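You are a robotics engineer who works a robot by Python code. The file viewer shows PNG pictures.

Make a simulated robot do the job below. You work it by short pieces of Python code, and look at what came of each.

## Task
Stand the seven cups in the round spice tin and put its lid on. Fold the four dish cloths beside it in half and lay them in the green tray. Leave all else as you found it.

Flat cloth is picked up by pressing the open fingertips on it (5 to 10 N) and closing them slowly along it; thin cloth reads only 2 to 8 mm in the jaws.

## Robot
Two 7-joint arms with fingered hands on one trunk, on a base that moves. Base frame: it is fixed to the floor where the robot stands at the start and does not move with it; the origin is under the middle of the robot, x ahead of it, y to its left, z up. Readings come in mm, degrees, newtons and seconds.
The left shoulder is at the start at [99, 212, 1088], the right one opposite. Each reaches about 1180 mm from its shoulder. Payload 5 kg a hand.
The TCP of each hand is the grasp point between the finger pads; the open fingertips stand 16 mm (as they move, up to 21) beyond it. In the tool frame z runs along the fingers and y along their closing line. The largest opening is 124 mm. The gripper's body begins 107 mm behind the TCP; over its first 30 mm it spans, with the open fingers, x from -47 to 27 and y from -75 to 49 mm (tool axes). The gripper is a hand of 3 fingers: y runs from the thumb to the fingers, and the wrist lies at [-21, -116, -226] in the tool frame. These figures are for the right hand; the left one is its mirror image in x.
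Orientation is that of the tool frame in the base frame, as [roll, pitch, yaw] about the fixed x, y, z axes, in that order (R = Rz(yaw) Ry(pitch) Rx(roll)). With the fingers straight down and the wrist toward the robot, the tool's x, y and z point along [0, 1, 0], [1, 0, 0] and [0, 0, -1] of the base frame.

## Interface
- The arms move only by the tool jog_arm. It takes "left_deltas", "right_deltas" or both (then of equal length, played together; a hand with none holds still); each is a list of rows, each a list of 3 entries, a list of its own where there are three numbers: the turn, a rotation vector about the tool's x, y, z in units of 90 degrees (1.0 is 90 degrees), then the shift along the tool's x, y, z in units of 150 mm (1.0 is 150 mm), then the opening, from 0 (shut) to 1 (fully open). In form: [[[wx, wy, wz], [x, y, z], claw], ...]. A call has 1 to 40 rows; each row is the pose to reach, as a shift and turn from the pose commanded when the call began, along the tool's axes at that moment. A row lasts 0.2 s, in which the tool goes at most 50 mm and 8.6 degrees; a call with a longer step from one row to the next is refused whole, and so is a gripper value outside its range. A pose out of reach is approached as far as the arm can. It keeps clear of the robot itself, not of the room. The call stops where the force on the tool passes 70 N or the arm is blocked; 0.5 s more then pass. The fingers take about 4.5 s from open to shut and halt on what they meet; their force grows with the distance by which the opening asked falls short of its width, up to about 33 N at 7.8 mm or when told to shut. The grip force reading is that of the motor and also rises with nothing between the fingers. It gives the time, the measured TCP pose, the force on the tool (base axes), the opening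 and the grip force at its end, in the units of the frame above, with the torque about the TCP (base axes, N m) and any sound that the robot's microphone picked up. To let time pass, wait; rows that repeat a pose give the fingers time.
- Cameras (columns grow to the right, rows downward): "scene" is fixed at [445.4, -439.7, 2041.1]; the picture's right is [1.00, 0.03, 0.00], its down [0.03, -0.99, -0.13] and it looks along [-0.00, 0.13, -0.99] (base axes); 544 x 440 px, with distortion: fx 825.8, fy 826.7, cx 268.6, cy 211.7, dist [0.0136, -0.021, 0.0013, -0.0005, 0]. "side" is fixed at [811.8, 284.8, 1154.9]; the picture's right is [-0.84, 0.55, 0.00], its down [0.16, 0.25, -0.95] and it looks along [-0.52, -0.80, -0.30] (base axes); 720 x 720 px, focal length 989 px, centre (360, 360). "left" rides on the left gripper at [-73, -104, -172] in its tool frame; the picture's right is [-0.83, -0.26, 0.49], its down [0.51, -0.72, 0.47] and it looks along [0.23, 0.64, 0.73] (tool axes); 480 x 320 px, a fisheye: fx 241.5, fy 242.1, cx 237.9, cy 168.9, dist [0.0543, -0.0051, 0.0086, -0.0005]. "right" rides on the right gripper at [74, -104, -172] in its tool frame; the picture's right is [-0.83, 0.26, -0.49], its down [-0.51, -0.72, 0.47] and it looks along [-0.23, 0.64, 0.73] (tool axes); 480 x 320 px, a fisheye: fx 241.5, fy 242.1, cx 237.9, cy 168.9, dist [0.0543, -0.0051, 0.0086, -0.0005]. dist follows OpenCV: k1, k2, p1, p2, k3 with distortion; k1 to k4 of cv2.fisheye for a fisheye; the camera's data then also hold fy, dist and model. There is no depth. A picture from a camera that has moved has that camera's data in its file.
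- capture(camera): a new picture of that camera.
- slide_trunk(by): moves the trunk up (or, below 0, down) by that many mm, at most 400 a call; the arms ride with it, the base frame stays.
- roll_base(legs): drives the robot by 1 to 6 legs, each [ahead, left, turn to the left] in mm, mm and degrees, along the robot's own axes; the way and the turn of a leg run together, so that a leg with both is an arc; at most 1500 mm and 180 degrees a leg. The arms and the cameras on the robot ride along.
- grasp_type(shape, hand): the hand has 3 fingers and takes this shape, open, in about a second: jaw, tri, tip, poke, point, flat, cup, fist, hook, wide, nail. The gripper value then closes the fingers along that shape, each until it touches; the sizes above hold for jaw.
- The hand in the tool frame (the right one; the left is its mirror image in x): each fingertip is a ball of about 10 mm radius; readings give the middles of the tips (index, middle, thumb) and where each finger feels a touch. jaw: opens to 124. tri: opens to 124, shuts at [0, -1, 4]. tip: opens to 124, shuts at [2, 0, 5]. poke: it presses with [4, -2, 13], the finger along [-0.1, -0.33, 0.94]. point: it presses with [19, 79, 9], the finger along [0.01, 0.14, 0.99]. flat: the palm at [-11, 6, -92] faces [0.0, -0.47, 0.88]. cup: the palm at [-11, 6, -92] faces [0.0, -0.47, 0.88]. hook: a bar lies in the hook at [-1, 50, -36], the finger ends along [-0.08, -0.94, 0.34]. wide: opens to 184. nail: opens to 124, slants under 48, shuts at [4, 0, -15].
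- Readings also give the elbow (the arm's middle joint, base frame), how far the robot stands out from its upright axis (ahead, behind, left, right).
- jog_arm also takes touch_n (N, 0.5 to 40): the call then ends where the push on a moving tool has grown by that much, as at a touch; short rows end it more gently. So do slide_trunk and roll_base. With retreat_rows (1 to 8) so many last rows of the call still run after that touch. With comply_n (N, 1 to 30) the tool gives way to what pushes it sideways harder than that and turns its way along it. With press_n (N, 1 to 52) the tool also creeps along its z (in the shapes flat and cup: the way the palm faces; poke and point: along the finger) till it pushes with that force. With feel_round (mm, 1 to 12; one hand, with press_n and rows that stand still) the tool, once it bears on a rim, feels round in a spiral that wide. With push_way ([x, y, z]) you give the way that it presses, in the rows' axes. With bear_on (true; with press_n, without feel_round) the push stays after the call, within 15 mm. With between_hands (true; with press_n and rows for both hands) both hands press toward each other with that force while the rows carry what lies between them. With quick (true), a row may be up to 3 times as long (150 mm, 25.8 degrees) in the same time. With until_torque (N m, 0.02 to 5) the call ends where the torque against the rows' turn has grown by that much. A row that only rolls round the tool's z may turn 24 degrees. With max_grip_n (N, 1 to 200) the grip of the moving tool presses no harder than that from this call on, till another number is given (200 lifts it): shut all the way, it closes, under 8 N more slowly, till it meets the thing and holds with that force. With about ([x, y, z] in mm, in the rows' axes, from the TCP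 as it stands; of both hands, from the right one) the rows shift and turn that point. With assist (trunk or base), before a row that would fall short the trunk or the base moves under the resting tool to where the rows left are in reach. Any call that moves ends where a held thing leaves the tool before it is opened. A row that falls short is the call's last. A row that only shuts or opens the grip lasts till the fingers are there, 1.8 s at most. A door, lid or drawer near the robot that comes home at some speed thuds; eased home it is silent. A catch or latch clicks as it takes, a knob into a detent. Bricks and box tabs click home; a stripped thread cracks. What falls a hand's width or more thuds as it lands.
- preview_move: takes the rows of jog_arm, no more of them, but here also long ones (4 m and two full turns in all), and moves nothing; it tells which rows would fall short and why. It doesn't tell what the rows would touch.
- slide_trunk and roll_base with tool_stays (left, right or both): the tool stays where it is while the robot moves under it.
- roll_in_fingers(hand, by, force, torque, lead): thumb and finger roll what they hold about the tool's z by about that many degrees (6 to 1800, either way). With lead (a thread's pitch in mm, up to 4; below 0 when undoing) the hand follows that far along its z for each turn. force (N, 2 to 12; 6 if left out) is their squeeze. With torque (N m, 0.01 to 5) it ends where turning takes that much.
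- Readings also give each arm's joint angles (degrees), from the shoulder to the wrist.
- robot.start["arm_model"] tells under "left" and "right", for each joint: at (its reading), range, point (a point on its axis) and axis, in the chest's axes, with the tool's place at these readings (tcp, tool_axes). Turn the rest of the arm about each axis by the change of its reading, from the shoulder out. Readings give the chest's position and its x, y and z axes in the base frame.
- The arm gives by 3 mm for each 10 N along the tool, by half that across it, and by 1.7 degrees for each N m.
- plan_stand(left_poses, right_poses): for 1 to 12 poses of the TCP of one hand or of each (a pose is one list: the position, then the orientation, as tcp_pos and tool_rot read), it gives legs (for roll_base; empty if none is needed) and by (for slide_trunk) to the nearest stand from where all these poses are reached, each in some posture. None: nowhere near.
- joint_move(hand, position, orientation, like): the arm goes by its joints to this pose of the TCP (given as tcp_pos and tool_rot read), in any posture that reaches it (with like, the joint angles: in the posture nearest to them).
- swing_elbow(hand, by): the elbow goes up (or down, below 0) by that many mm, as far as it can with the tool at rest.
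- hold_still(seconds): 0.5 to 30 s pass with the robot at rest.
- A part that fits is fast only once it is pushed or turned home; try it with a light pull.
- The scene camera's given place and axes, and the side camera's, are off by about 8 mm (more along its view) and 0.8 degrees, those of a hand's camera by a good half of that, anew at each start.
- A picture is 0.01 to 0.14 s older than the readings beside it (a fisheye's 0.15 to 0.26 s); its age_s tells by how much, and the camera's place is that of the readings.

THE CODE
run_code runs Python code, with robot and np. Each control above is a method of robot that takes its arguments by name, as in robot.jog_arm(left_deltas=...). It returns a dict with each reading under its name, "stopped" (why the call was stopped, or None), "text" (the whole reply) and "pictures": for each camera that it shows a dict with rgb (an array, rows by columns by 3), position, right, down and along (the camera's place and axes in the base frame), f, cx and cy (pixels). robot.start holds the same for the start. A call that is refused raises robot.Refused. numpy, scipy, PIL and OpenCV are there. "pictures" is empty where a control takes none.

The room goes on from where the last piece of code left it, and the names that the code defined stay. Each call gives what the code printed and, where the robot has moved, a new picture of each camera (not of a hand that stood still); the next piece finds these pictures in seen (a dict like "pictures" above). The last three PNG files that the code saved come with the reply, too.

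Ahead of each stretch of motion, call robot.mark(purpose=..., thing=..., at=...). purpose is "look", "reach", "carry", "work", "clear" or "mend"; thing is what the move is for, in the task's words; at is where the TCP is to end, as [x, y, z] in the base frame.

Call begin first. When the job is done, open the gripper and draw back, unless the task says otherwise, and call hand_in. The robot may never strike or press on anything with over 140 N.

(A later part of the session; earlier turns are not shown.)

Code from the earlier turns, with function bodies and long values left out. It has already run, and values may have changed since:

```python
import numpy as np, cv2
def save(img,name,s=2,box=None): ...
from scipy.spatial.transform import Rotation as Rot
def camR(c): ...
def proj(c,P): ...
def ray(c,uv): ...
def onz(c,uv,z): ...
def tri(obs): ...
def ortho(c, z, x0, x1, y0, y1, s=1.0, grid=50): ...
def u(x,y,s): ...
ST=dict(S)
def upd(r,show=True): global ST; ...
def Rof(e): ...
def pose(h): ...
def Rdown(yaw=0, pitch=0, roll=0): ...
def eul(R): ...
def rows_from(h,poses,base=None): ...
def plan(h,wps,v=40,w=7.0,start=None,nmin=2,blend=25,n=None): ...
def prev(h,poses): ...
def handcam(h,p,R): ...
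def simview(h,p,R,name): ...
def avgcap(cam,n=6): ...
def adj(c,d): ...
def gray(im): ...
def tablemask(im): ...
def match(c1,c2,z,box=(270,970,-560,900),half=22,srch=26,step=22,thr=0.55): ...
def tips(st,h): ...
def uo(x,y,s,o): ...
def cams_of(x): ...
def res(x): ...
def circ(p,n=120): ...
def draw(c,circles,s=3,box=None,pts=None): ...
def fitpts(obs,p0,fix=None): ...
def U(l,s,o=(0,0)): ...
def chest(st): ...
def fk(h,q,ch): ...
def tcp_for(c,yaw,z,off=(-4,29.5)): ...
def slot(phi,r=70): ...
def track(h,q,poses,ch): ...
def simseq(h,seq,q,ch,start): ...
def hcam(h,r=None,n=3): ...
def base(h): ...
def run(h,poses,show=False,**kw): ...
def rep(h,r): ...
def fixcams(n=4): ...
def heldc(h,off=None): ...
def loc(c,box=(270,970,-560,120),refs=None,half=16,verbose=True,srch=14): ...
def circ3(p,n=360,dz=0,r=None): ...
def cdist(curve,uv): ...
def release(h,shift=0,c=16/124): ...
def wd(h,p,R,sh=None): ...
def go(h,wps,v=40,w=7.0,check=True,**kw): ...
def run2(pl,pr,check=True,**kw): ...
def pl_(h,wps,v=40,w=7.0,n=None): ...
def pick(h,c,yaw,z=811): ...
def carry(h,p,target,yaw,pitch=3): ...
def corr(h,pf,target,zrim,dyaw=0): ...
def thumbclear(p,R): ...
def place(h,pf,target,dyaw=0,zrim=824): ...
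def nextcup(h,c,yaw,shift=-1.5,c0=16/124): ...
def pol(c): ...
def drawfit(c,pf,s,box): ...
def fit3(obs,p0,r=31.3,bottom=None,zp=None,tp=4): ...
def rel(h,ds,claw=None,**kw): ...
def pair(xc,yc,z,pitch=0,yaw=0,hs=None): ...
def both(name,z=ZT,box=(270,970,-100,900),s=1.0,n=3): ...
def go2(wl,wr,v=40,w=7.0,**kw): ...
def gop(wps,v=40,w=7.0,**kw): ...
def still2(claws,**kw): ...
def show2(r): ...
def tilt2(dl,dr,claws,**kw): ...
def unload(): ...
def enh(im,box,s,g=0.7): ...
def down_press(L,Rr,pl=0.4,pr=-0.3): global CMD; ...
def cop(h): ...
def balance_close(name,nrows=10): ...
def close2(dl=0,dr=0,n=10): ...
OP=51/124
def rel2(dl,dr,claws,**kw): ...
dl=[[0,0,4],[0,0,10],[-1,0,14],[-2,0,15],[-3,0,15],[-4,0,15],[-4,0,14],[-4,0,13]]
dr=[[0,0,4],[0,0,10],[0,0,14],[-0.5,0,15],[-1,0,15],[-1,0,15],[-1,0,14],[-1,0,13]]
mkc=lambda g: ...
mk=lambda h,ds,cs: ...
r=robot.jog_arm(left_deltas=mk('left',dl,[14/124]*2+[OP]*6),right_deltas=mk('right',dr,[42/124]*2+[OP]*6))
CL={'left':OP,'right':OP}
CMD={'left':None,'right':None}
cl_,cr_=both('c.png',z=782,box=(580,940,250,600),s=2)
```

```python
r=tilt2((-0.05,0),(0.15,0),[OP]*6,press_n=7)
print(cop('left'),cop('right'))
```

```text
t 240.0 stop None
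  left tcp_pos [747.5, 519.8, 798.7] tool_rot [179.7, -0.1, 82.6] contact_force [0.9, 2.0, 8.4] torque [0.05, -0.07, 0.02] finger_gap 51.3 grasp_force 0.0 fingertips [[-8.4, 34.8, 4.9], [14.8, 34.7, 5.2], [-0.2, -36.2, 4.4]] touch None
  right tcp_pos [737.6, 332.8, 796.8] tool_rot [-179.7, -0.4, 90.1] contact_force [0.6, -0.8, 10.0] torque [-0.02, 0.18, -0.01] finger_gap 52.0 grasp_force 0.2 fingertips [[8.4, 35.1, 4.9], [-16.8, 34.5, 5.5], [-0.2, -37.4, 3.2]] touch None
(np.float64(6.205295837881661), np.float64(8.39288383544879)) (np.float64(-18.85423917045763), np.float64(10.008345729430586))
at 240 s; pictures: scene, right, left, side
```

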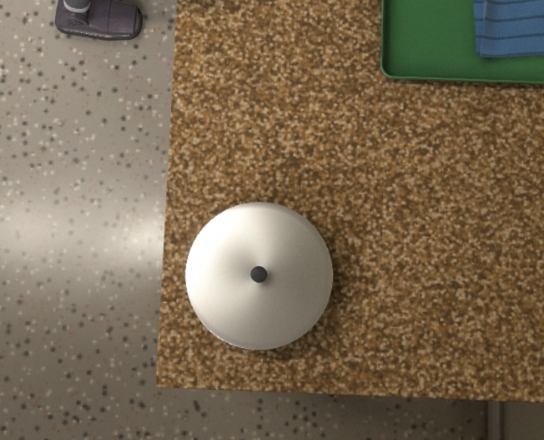

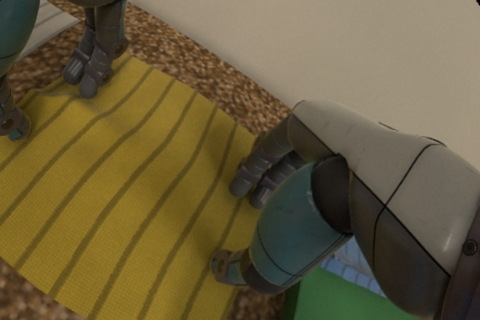

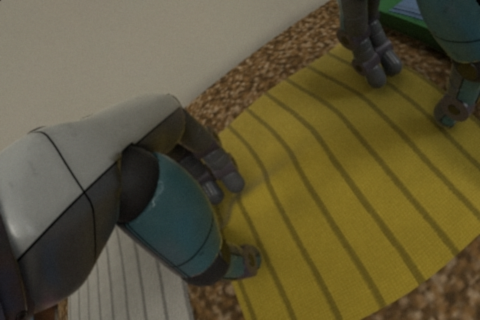

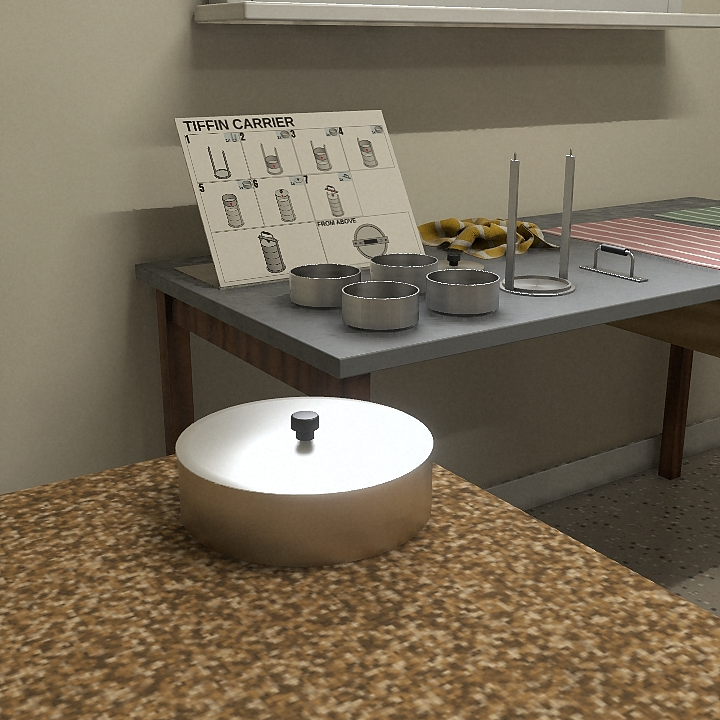

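```python
robot.mark(purpose='work',thing='yellow dish cloth',at=[742.6,426.3,797])
cl=[OP]+list(np.linspace(OP,0,14)[1:])+[0,0]
r=tilt2((0,0),(0.2,0),cl,press_n=7,max_grip_n=20)
c=both('b.png',785,(560,970,230,640),1.5)
```

```text
t 241.4 stop stopped in row 4 (right hand): the held thing left the tool; the commanded pose is now the measured one
  left tcp_pos [747.3, 519.2, 797.7] tool_rot [179.7, 0.0, 82.5] contact_force [0.1, -0.3, 0.6] torque [-0.05, -0.04, -0.02] finger_gap 25.1 grasp_force 14.6 fingertips [[-9.4, 15.1, 2.8], [14.9, 19.1, 3.3], [-2.5, -9.8, 0.1]] touch None
  right tcp_pos [738.3, 333.0, 797.2] tool_rot [-179.7, -0.4, 90.1] contact_force [-0.4, 0.7, 4.8] torque [-0.04, -0.07, -0.03] finger_gap 35.4 grasp_force 0.1 fingertips [[8.2, 30.5, 4.9], [-16.2, 29.5, 5.5], [0.4, -27.3, 3.8]] touch [[12.8, 32.2, 16.7], None, None]
    stopped in row 4 (right hand) : the held thing left the tool; the commanded pose is now the measured one
at 242 s; pictures: scene, right, left, side, b.png
```

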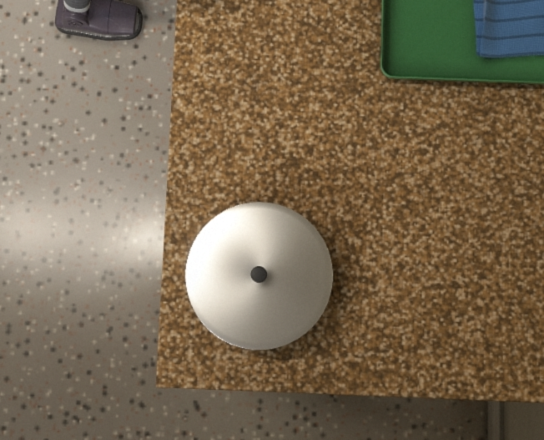

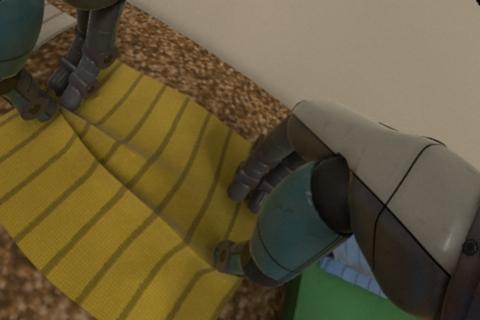

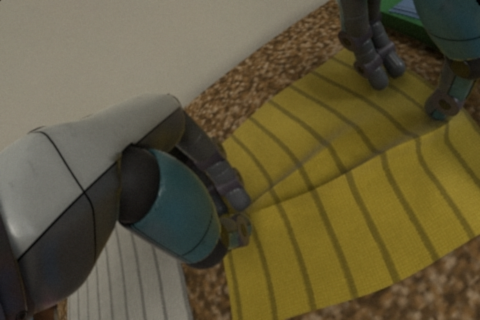

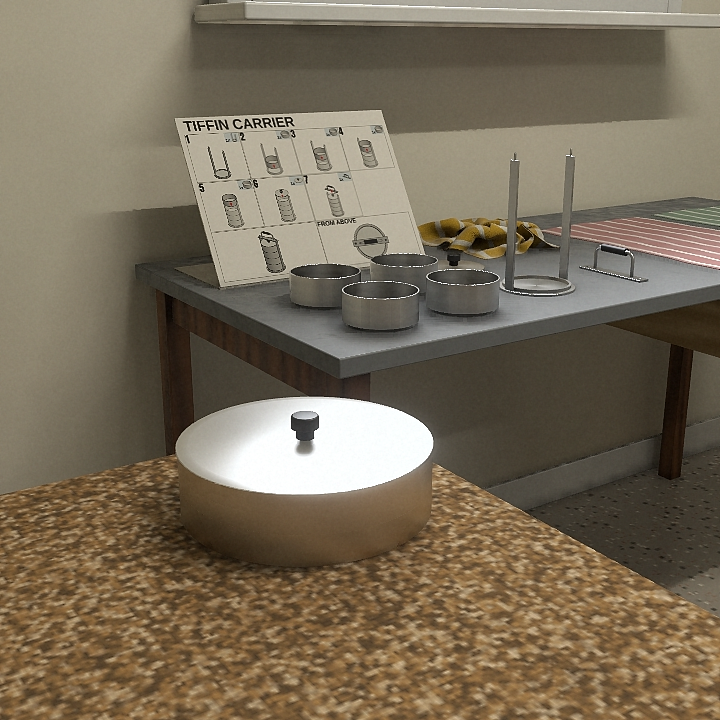

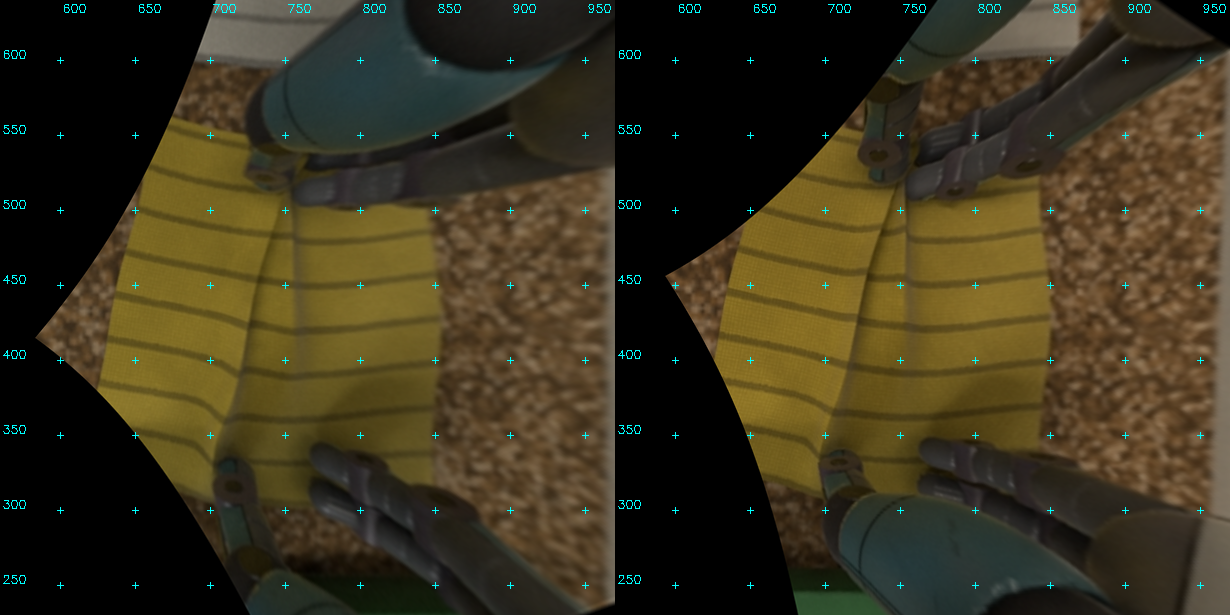

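```python
print(r['text'])
c=robot.capture(camera='right'); print(c['text'])
cl_=hcam('left',n=3); cr_=hcam('right',n=3)
save(cl_['rgb'],'l.png',4,(170,150,330,290)); save(cr_['rgb'],'r.png',4,(160,140,330,310))
```

```text
clock: 241.4
left_tcp_pos: [747.3, 519.2, 797.7]
left_tool_rot: [179.7, 0.0, 82.5]
left_contact_force: [0.1, -0.3, 0.6]
left_mean force: [-0.4, 0.09, 4.46]
left_torque: [-0.05, -0.04, -0.02]
left_finger_gap: 25.1
left_grasp_force: 14.6
left_shape: jaw
left_fingertips: [[-9.4, 15.1, 2.8], [14.9, 19.1, 3.3], [-2.5, -9.8, 0.1]]
left_joint angles: [66.7, 37.4, -69.4, 90.9, 30.6, -58.4, 51.0]
left_elbow: [325.0, 866.9, 1081.1]
right_tcp_pos: [738.3, 333.0, 797.2]
right_tool_rot: [-179.7, -0.4, 90.1]
right_contact_force: [-0.4, 0.7, 4.8]
right_mean force: [2.11, 0.24, 3.55]
right_torque: [-0.04, -0.07, -0.03]
right_finger_gap: 35.4
right_grasp_force: 0.1
right_shape: jaw
right_fingertips: [[8.2, 30.5, 4.9], [-16.2, 29.5, 5.5], [0.4, -27.3, 3.8]]
right_touch: [[12.8, 32.2, 16.7], -, -]
right_joint angles: [43.5, 12.2, -30.6, 90.7, 5.6, -75.6, 31.2]
right_elbow: [249.1, 96.1, 923.0]
left joints allow a turn about the tool's z of: [190.0, -140.0]
right joints allow a turn about the tool's z of: [60.0, -200.0]
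trunk travel left (down, up): [-515.0, 48.0]
robot x, y, heading: [-31.1, 391.7, -0.2]
stands out: [850.0, 260.0, 570.0, 380.0]
chest position: [-8.2, 391.0, 1336.8]
chest axes: [[0.9565, 0.0002, -0.2919], [-0.0002, 1.0, 0.0], [0.2919, 0.0001, 0.9565]]
stopped in row 4 (right hand): the held thing left the tool; the commanded pose is now the measured one
taken
at 242 s; pictures: l.png, r.png
```

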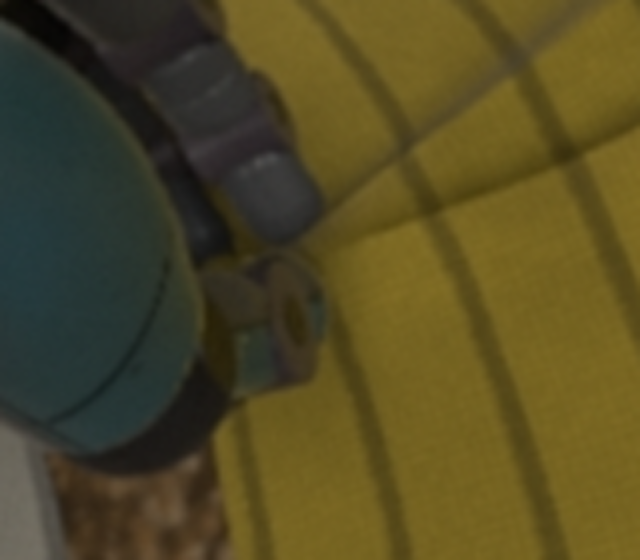

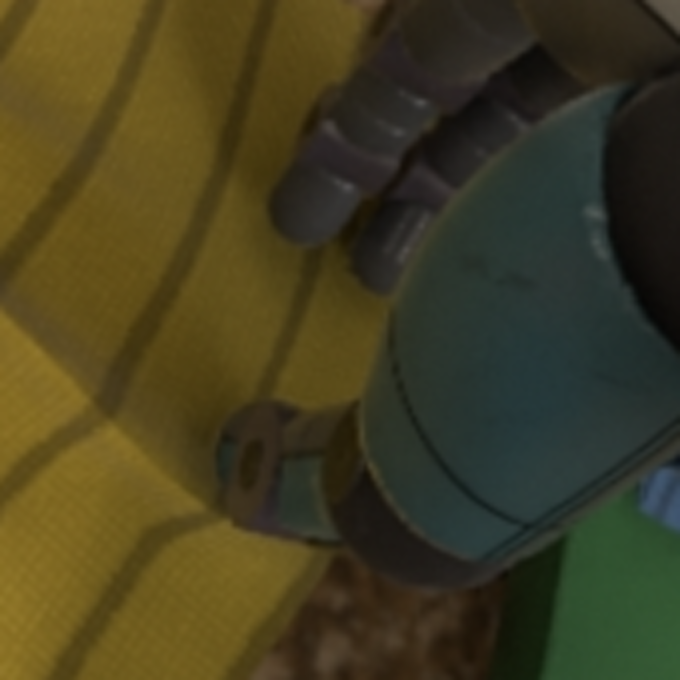

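```python
r=robot.hold_still(seconds=0.5); upd(r,False); show2(r)
print(cop('left'),cop('right'))
cl_,cr_=both('b.png',785,(590,890,270,590),2.0)
```

```text
t 242.5 stop None
  left tcp_pos [747.5, 519.2, 798.4] tool_rot [179.7, 0.0, 82.5] contact_force [-0.1, -0.3, 2.5] torque [-0.05, -0.05, -0.01] finger_gap 14.8 grasp_force 1.3 fingertips [[-8.6, 15.0, 4.3], [14.8, 17.0, 4.6], [0.4, -14.5, 3.3]] touch [None, None, [-5.2, -18.3, 16.1]]
  right tcp_pos [738.7, 333.0, 797.4] tool_rot [-179.6, -0.4, 90.1] contact_force [2.9, 0.5, 5.0] torque [-0.02, 0.12, -0.03] finger_gap 42.1 grasp_force 0.0 fingertips [[8.0, 32.2, 5.2], [-16.2, 29.5, 5.5], [-0.3, -32.4, 3.1]] touch None
(np.float64(22.737009916369235), np.float64(2.5002798184356116)) (np.float64(-33.02606916775832), np.float64(5.016552821033516))
at 243 s; pictures: scene, side, b.png
```

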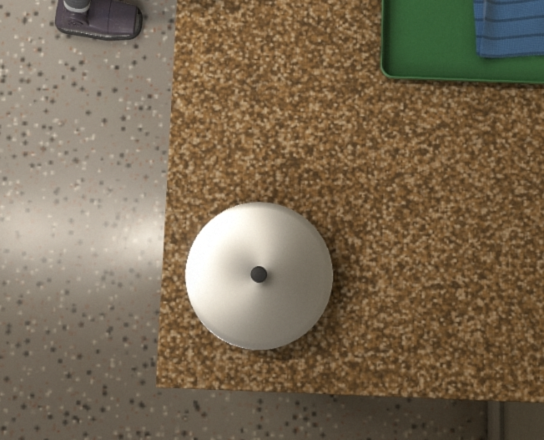

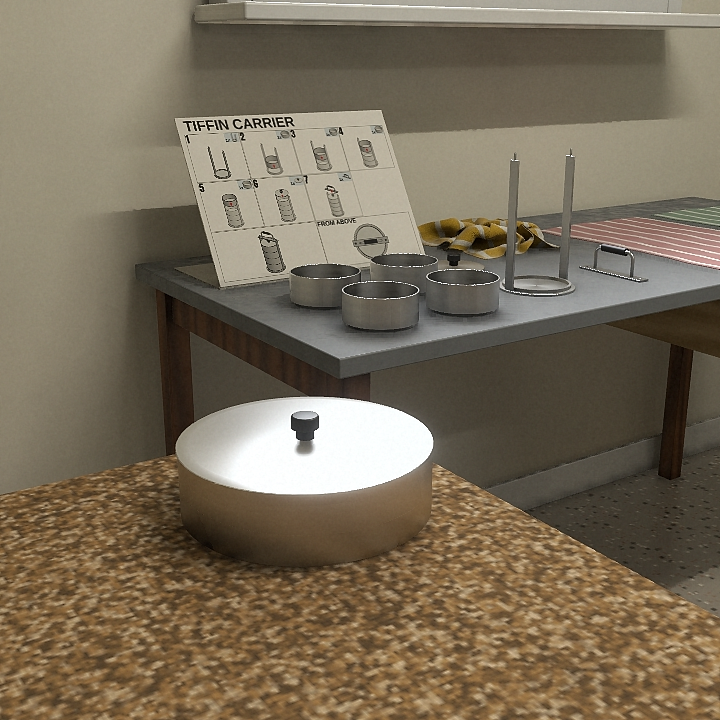

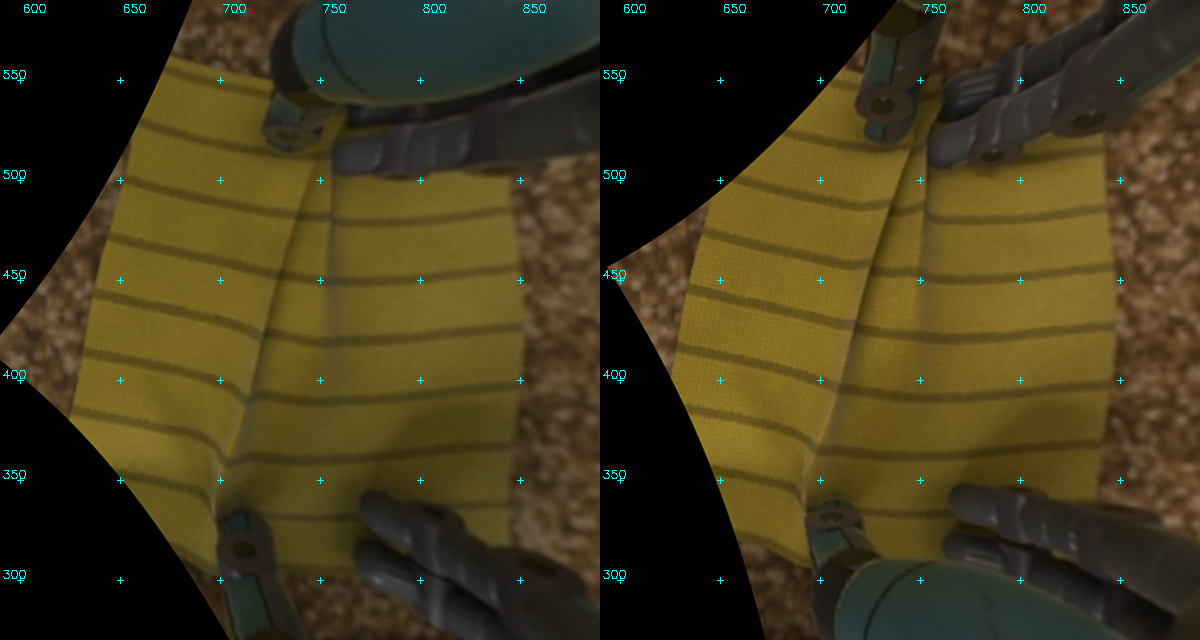

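```python
robot.mark(purpose='work',thing='yellow dish cloth',at=[747.5,519.2,798])
g=14.8/124
rows=[[[0,0,0],[0,0,0],float(c)] for c in [g*0.7,g*0.4,0,0,0]]
r=robot.jog_arm(left_deltas=rows,press_n=5,max_grip_n=20); upd(r,False); CL['left']=0; show2(r)
```

```text
t 244.4 stop None
  left tcp_pos [746.9, 518.2, 798.2] tool_rot [179.6, 0.1, 82.6] contact_force [0.4, -1.1, 4.3] torque [-0.08, -0.04, -0.01] finger_gap 5.1 grasp_force 20.1 fingertips [[-7.8, 11.5, 3.4], [15.9, 9.3, 3.0], [-1.5, -8.4, 2.7]] touch None
  right tcp_pos [737.8, 333.0, 797.5] tool_rot [-179.4, -0.5, 90.1] contact_force [1.8, 0.8, 5.5] torque [-0.01, 0.16, -0.02] finger_gap 40.6 grasp_force 0.0 fingertips [[7.3, 28.9, 4.3], [-16.2, 29.5, 5.5], [-0.3, -31.5, 3.9]] touch None
at 244 s; pictures: scene, left, side
```

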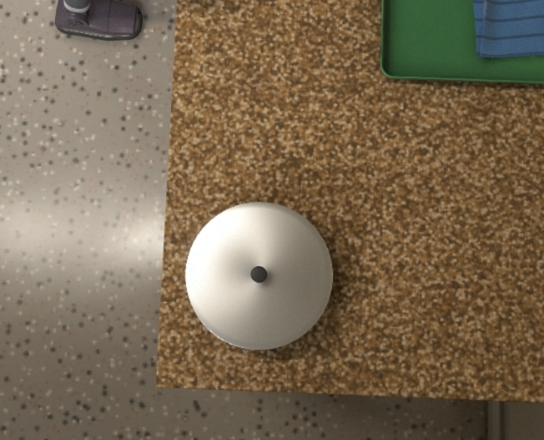

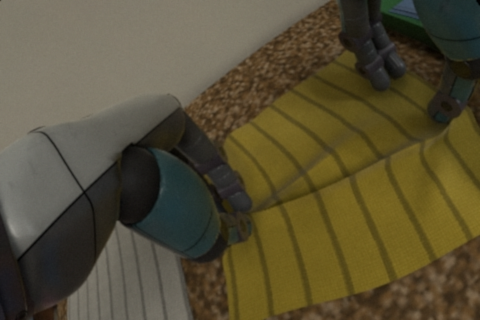

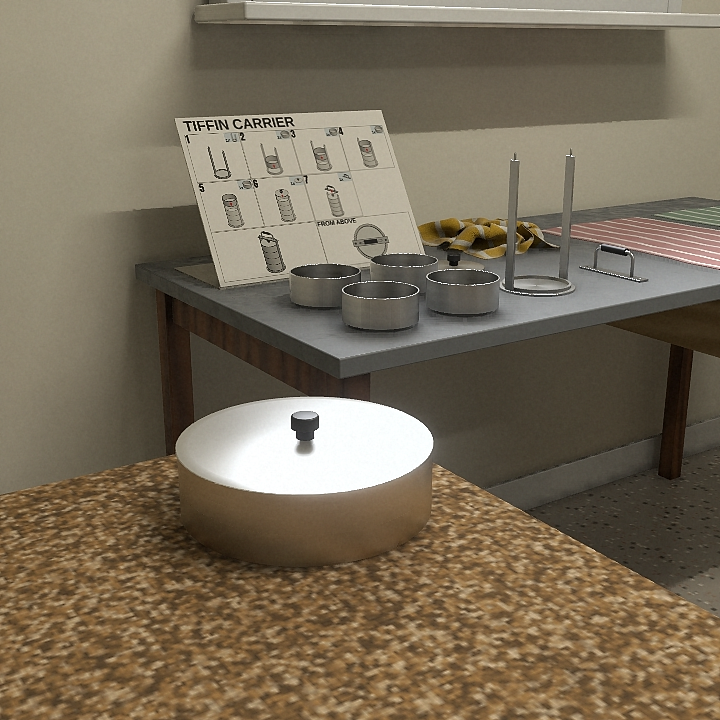

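```python
robot.mark(purpose='mend',thing='yellow dish cloth',at=[728,333,835])
CMD['right']=None; CL['right']=42/124
OPR=58/124
go('right',[(np.array([737.5,333,810]),Rdown(0.3,-0.3),44/124,8),(np.array([728,333,835]),Rdown(0.3,-0.3),OPR,14)],v=14)
cl_,cr_=both('b.png',785,(590,890,270,590),2.0)
```

```text
right t 246.6 stop None pos [727.7, 333.2, 831.6] rot [-179.9, 0.1, 90.1] F [0.1, 0.2, 0.1] gap 55.6 grip 0.1 tips [[9.0, 37.9, 4.6], [-16.0, 38.2, 4.7], [0.6, -38.2, 4.6]] elbow [250.9, 93.0, 923.8]
at 247 s; pictures: scene, right, side, b.png
```

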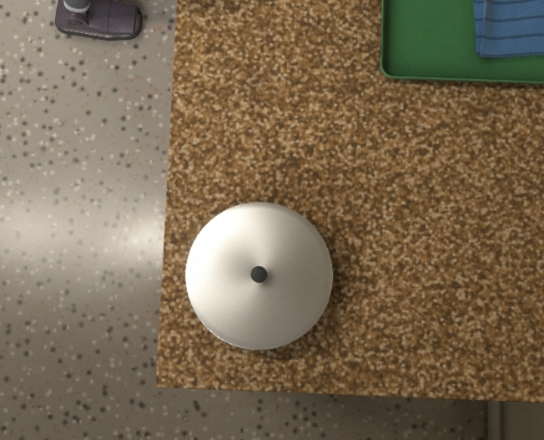

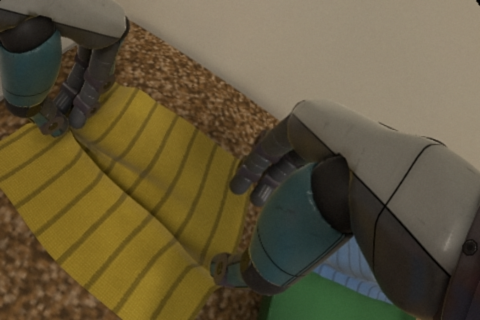

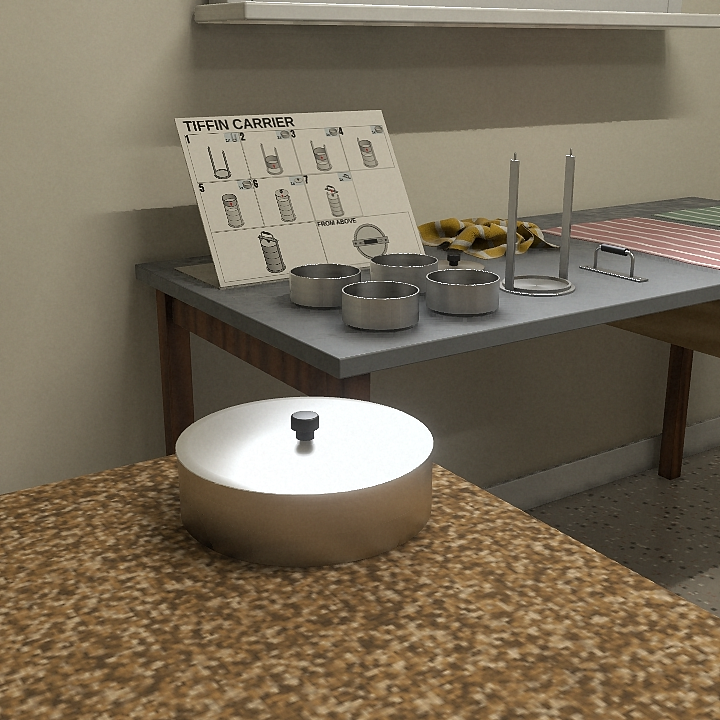

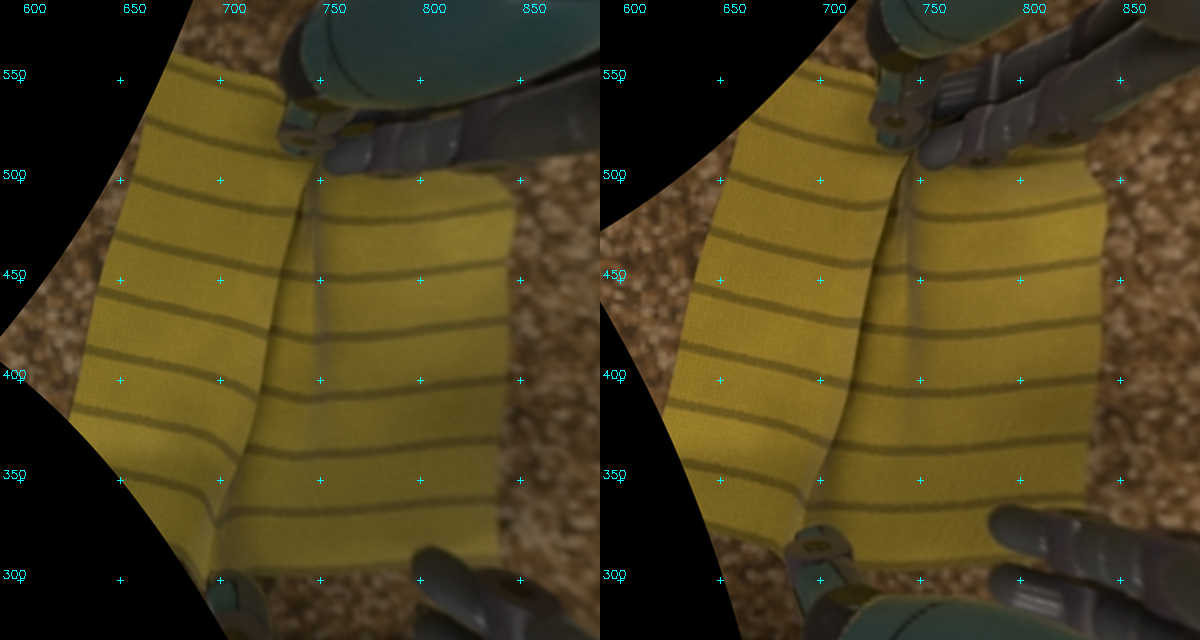

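```python
robot.mark(purpose='mend',thing='yellow dish cloth',at=[741,335,807])
def tcp_for_tip(xt,y,zc,pitch,d=38,yaw=0.3):
    R=Rdown(yaw,pitch); return np.array([xt,y,zc])-R.apply([0,d,4.7]),R
p,R=tcp_for_tip(749,335,799,-14)
print(p)
go('right',[(p,R,OPR)],v=12,w=5)
r=robot.jog_arm(right_deltas=[[[0,0,0],[0,0,0],OPR]]*4,press_n=4); upd(r,False); CMD['right']=None; show2(r)
cl_,cr_=both('b.png',785,(590,890,270,590),2.0)
```

```text
[713.3 334.8 812.8]
right t 248.1 stop None pos [713.9, 335.2, 810.3] rot [-166.4, -0.2, 90.5] F [-0.1, -0.3, 0.7] gap 55.8 grip 0.1 tips [[9.0, 37.9, 4.6], [-16.0, 38.2, 4.7], [0.6, -38.2, 4.6]] elbow [286.0, 92.1, 947.1]
t 249.0 stop None
  left tcp_pos [748.0, 518.9, 798.5] tool_rot [179.6, 0.1, 82.6] contact_force [-0.6, -0.4, 5.3] torque [-0.06, -0.04, 0.02] finger_gap 3.4 grasp_force 20.0 fingertips [[-8.8, 11.1, 5.4], [15.8, 9.0, 3.1], [-1.4, -8.1, 1.6]] touch None
  right tcp_pos [712.5, 335.4, 806.2] tool_rot [-166.6, -0.2, 90.4] contact_force [0.3, -0.3, 3.8] torque [0.06, -0.13, 0.0] finger_gap 55.6 grasp_force 0.0 fingertips [[7.6, 37.9, 5.6], [-16.0, 38.2, 4.7], [0.6, -38.2, 4.6]] touch None
at 249 s; pictures: scene, right, side, b.png
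```

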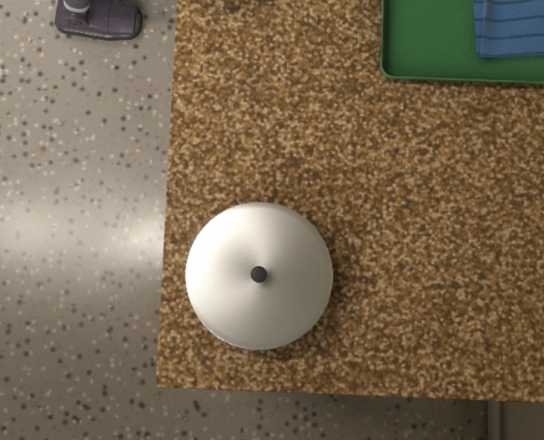

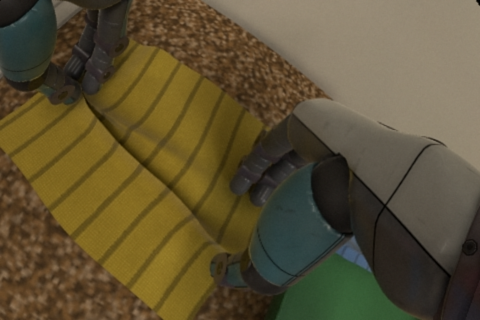

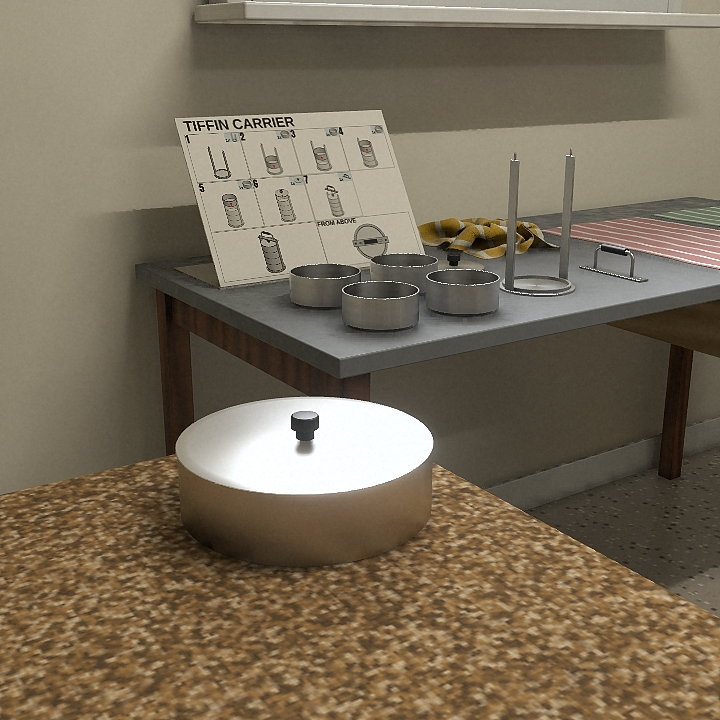

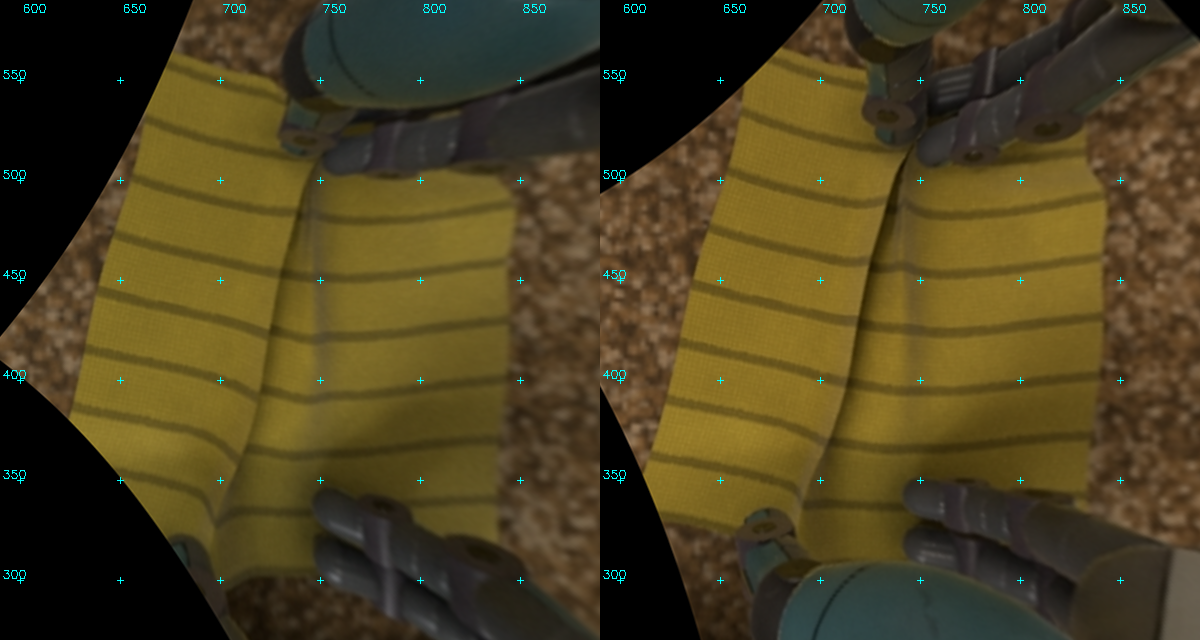

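```python
p0,R0=pose('right')
rows=[[[0,0,0],(R0.inv().apply([26*k/6,0,0])/150).tolist(),OPR] for k in range(1,7)]
r=robot.jog_arm(right_deltas=rows,press_n=4); upd(r,False); CMD['right']=None; show2(r)
cl_,cr_=both('b.png',785,(590,890,270,590),2.0)
```

```text
t 250.7 stop None
  left tcp_pos [747.0, 518.5, 798.6] tool_rot [179.6, 0.1, 82.5] contact_force [1.7, -1.9, 4.0] torque [-0.08, -0.07, 0.01] finger_gap 3.4 grasp_force 20.0 fingertips [[-8.2, 10.4, 5.3], [14.5, 7.8, 3.2], [-1.4, -8.1, 1.6]] touch None
  right tcp_pos [735.6, 335.3, 805.4] tool_rot [-166.7, -0.4, 90.6] contact_force [-5.6, 0.9, 8.3] torque [0.05, -0.1, 0.07] finger_gap 56.2 grasp_force 0.0 fingertips [[8.7, 36.4, 4.4], [-16.0, 39.2, 4.3], [0.2, -40.3, 4.2]] touch None
at 251 s; pictures: scene, right, side, b.png
```

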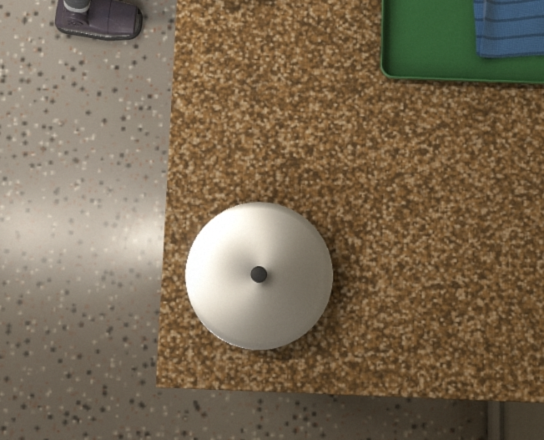

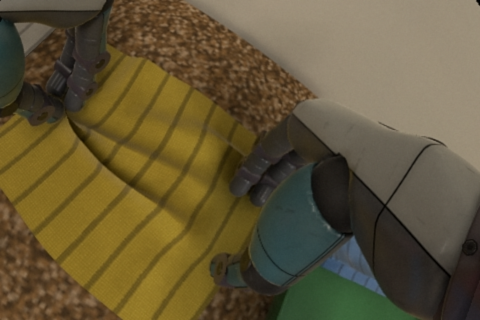

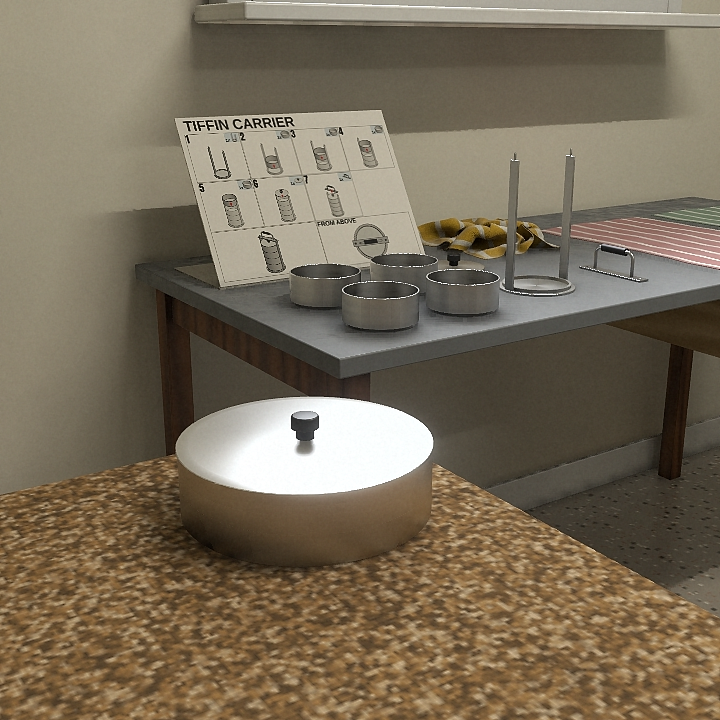

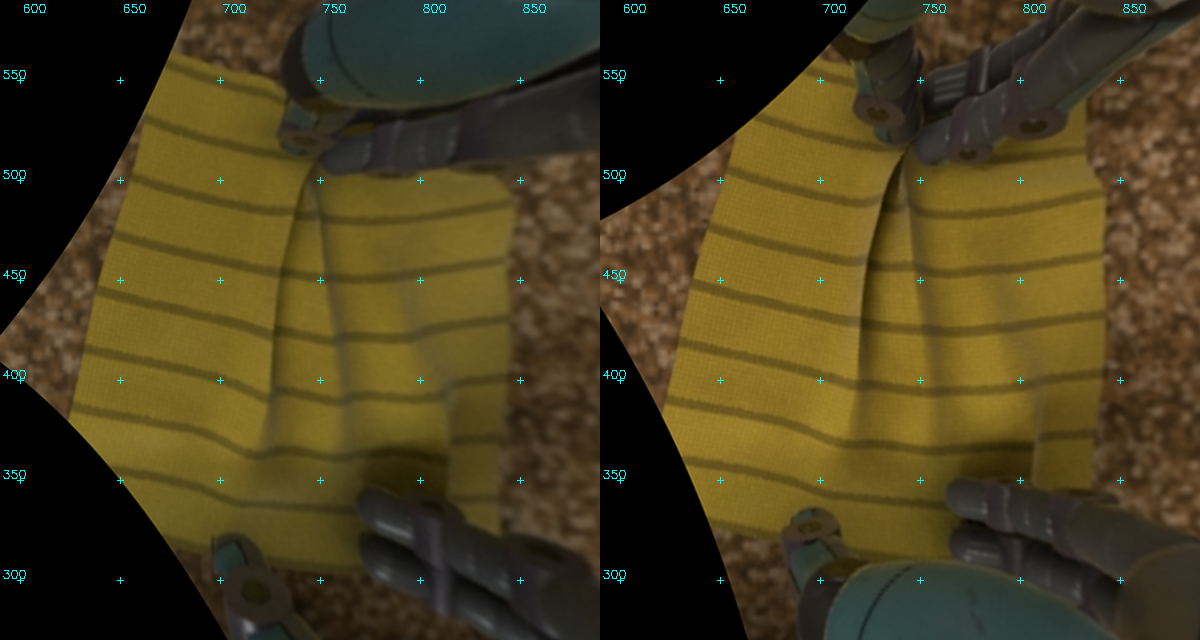

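```python
robot.mark(purpose='work',thing='yellow dish cloth',at=[732,339,798])
p0,R0=pose('right'); a=np.array([-4,38,4.7]); tip=p0+R0.apply(a)
R1=Rdown(-5,-0.5)
from scipy.spatial.transform import Slerp
sl=Slerp([0,1],Rot.concatenate([R0,R1]))
ps=[(tip-sl(t).apply(a),sl(t),OPR) for t in [0.25,0.5,0.75,0.92,1,1,1]]
CMD['right']=None
r=run('right',ps,press_n=7); show2(r); print(cop('right'))
cl_,cr_=both('b.png',785,(590,890,270,590),2.0)
```

```text
right t 252.7 stop None pos [737.4, 338.0, 796.5] rot [-179.5, 0.6, 84.7] F [2.4, 0.1, 4.1] gap 45.9 grip 7.0 tips [[8.4, 36.0, 4.8], [-14.0, 30.8, 4.3], [0.7, -20.3, 0.7]] elbow [260.1, 93.8, 928.9]
    left_mean force : [-0.15, -1.51, 4.87]
    right_mean force : [1.01, -0.01, 3.73]
    right_touch : [[12.4, 38.4, 16.8], None, None]
t 252.7 stop None
  left tcp_pos [747.4, 518.5, 798.5] tool_rot [179.6, 0.1, 82.5] contact_force [-0.4, -1.4, 5.5] torque [-0.06, -0.04, 0.0] finger_gap 3.4 grasp_force 20.1 fingertips [[-8.2, 10.4, 5.3], [14.5, 7.8, 3.2], [-1.4, -8.1, 1.6]] touch None
  right tcp_pos [737.4, 338.0, 796.5] tool_rot [-179.5, 0.6, 84.7] contact_force [2.4, 0.1, 4.1] torque [-0.01, -0.24, -0.05] finger_gap 45.9 grasp_force 7.0 fingertips [[8.4, 36.0, 4.8], [-14.0, 30.8, 4.3], [0.7, -20.3, 0.7]] touch [[12.4, 38.4, 16.8], None, None]
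(np.float64(48.94740886725583), np.float64(4.123756681572368))
at 253 s; pictures: scene, right, side, b.png
```

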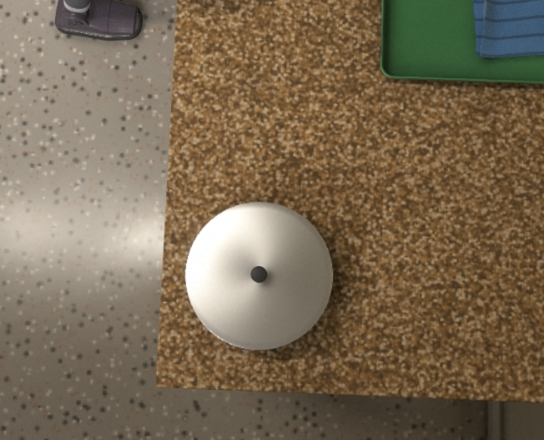

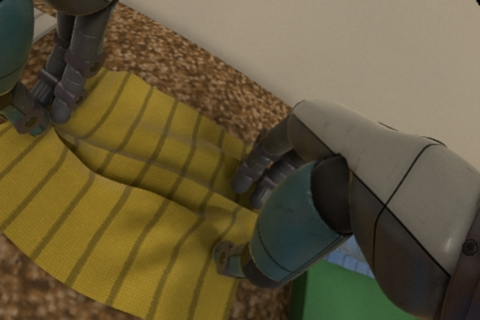

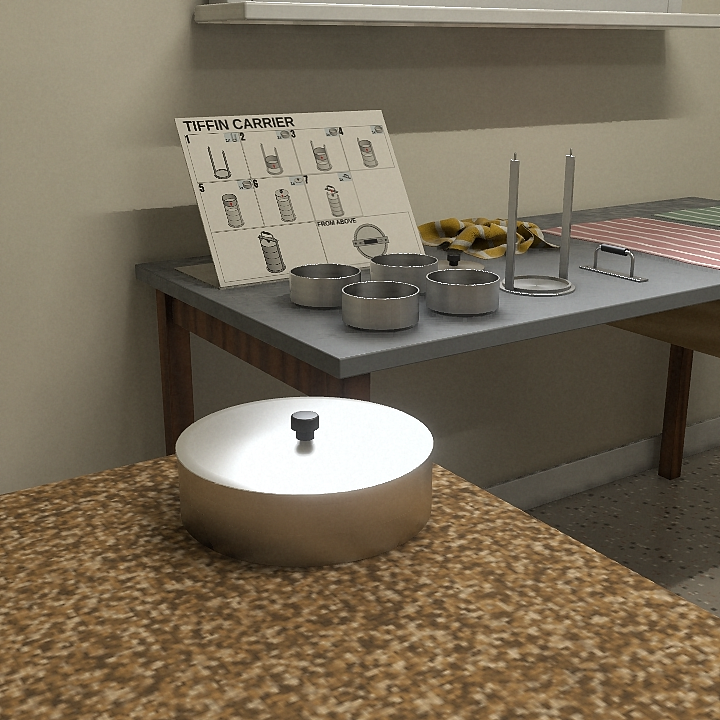

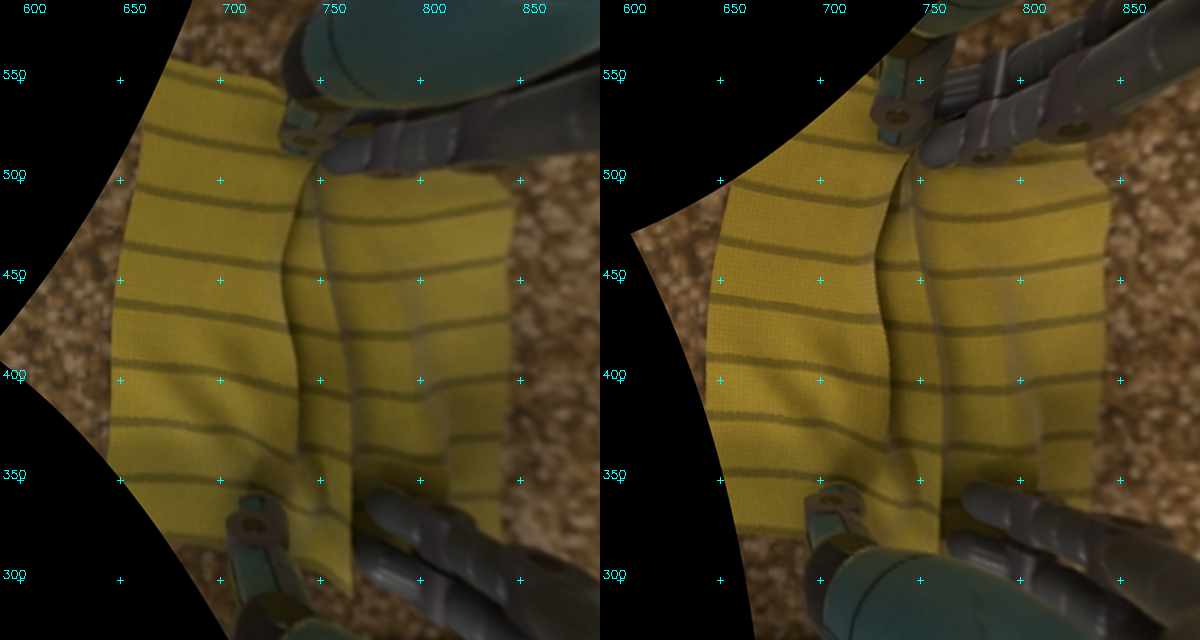

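```python
g=46/124
cl=list(np.linspace(g,0,12)[1:])+[0,0]
r=robot.jog_arm(right_deltas=[[[0,0,0],[0,0,0],float(c)] for c in cl],press_n=6,max_grip_n=20); upd(r,False); CL['right']=0; CMD['right']=None; show2(r)
cl_,cr_=both('b.png',785,(590,890,270,590),2.0)
```

```text
t 256.5 stop None
  left tcp_pos [747.3, 518.6, 798.5] tool_rot [179.6, 0.1, 82.5] contact_force [0.4, -1.7, 5.1] torque [-0.09, -0.06, 0.0] finger_gap 3.4 grasp_force 19.7 fingertips [[-8.2, 10.4, 5.3], [14.8, 9.1, 2.4], [-1.4, -8.1, 1.6]] touch None
  right tcp_pos [736.3, 338.6, 795.7] tool_rot [-179.4, 0.5, 84.8] contact_force [0.8, 0.9, 5.9] torque [0.01, -0.11, -0.03] finger_gap 10.3 grasp_force 19.7 fingertips [[8.2, 13.9, 3.1], [-16.1, 10.1, 3.5], [2.4, -4.8, -0.5]] touch [[12.8, 14.6, 14.6], None, None]
at 257 s; pictures: scene, right, side, b.png
```

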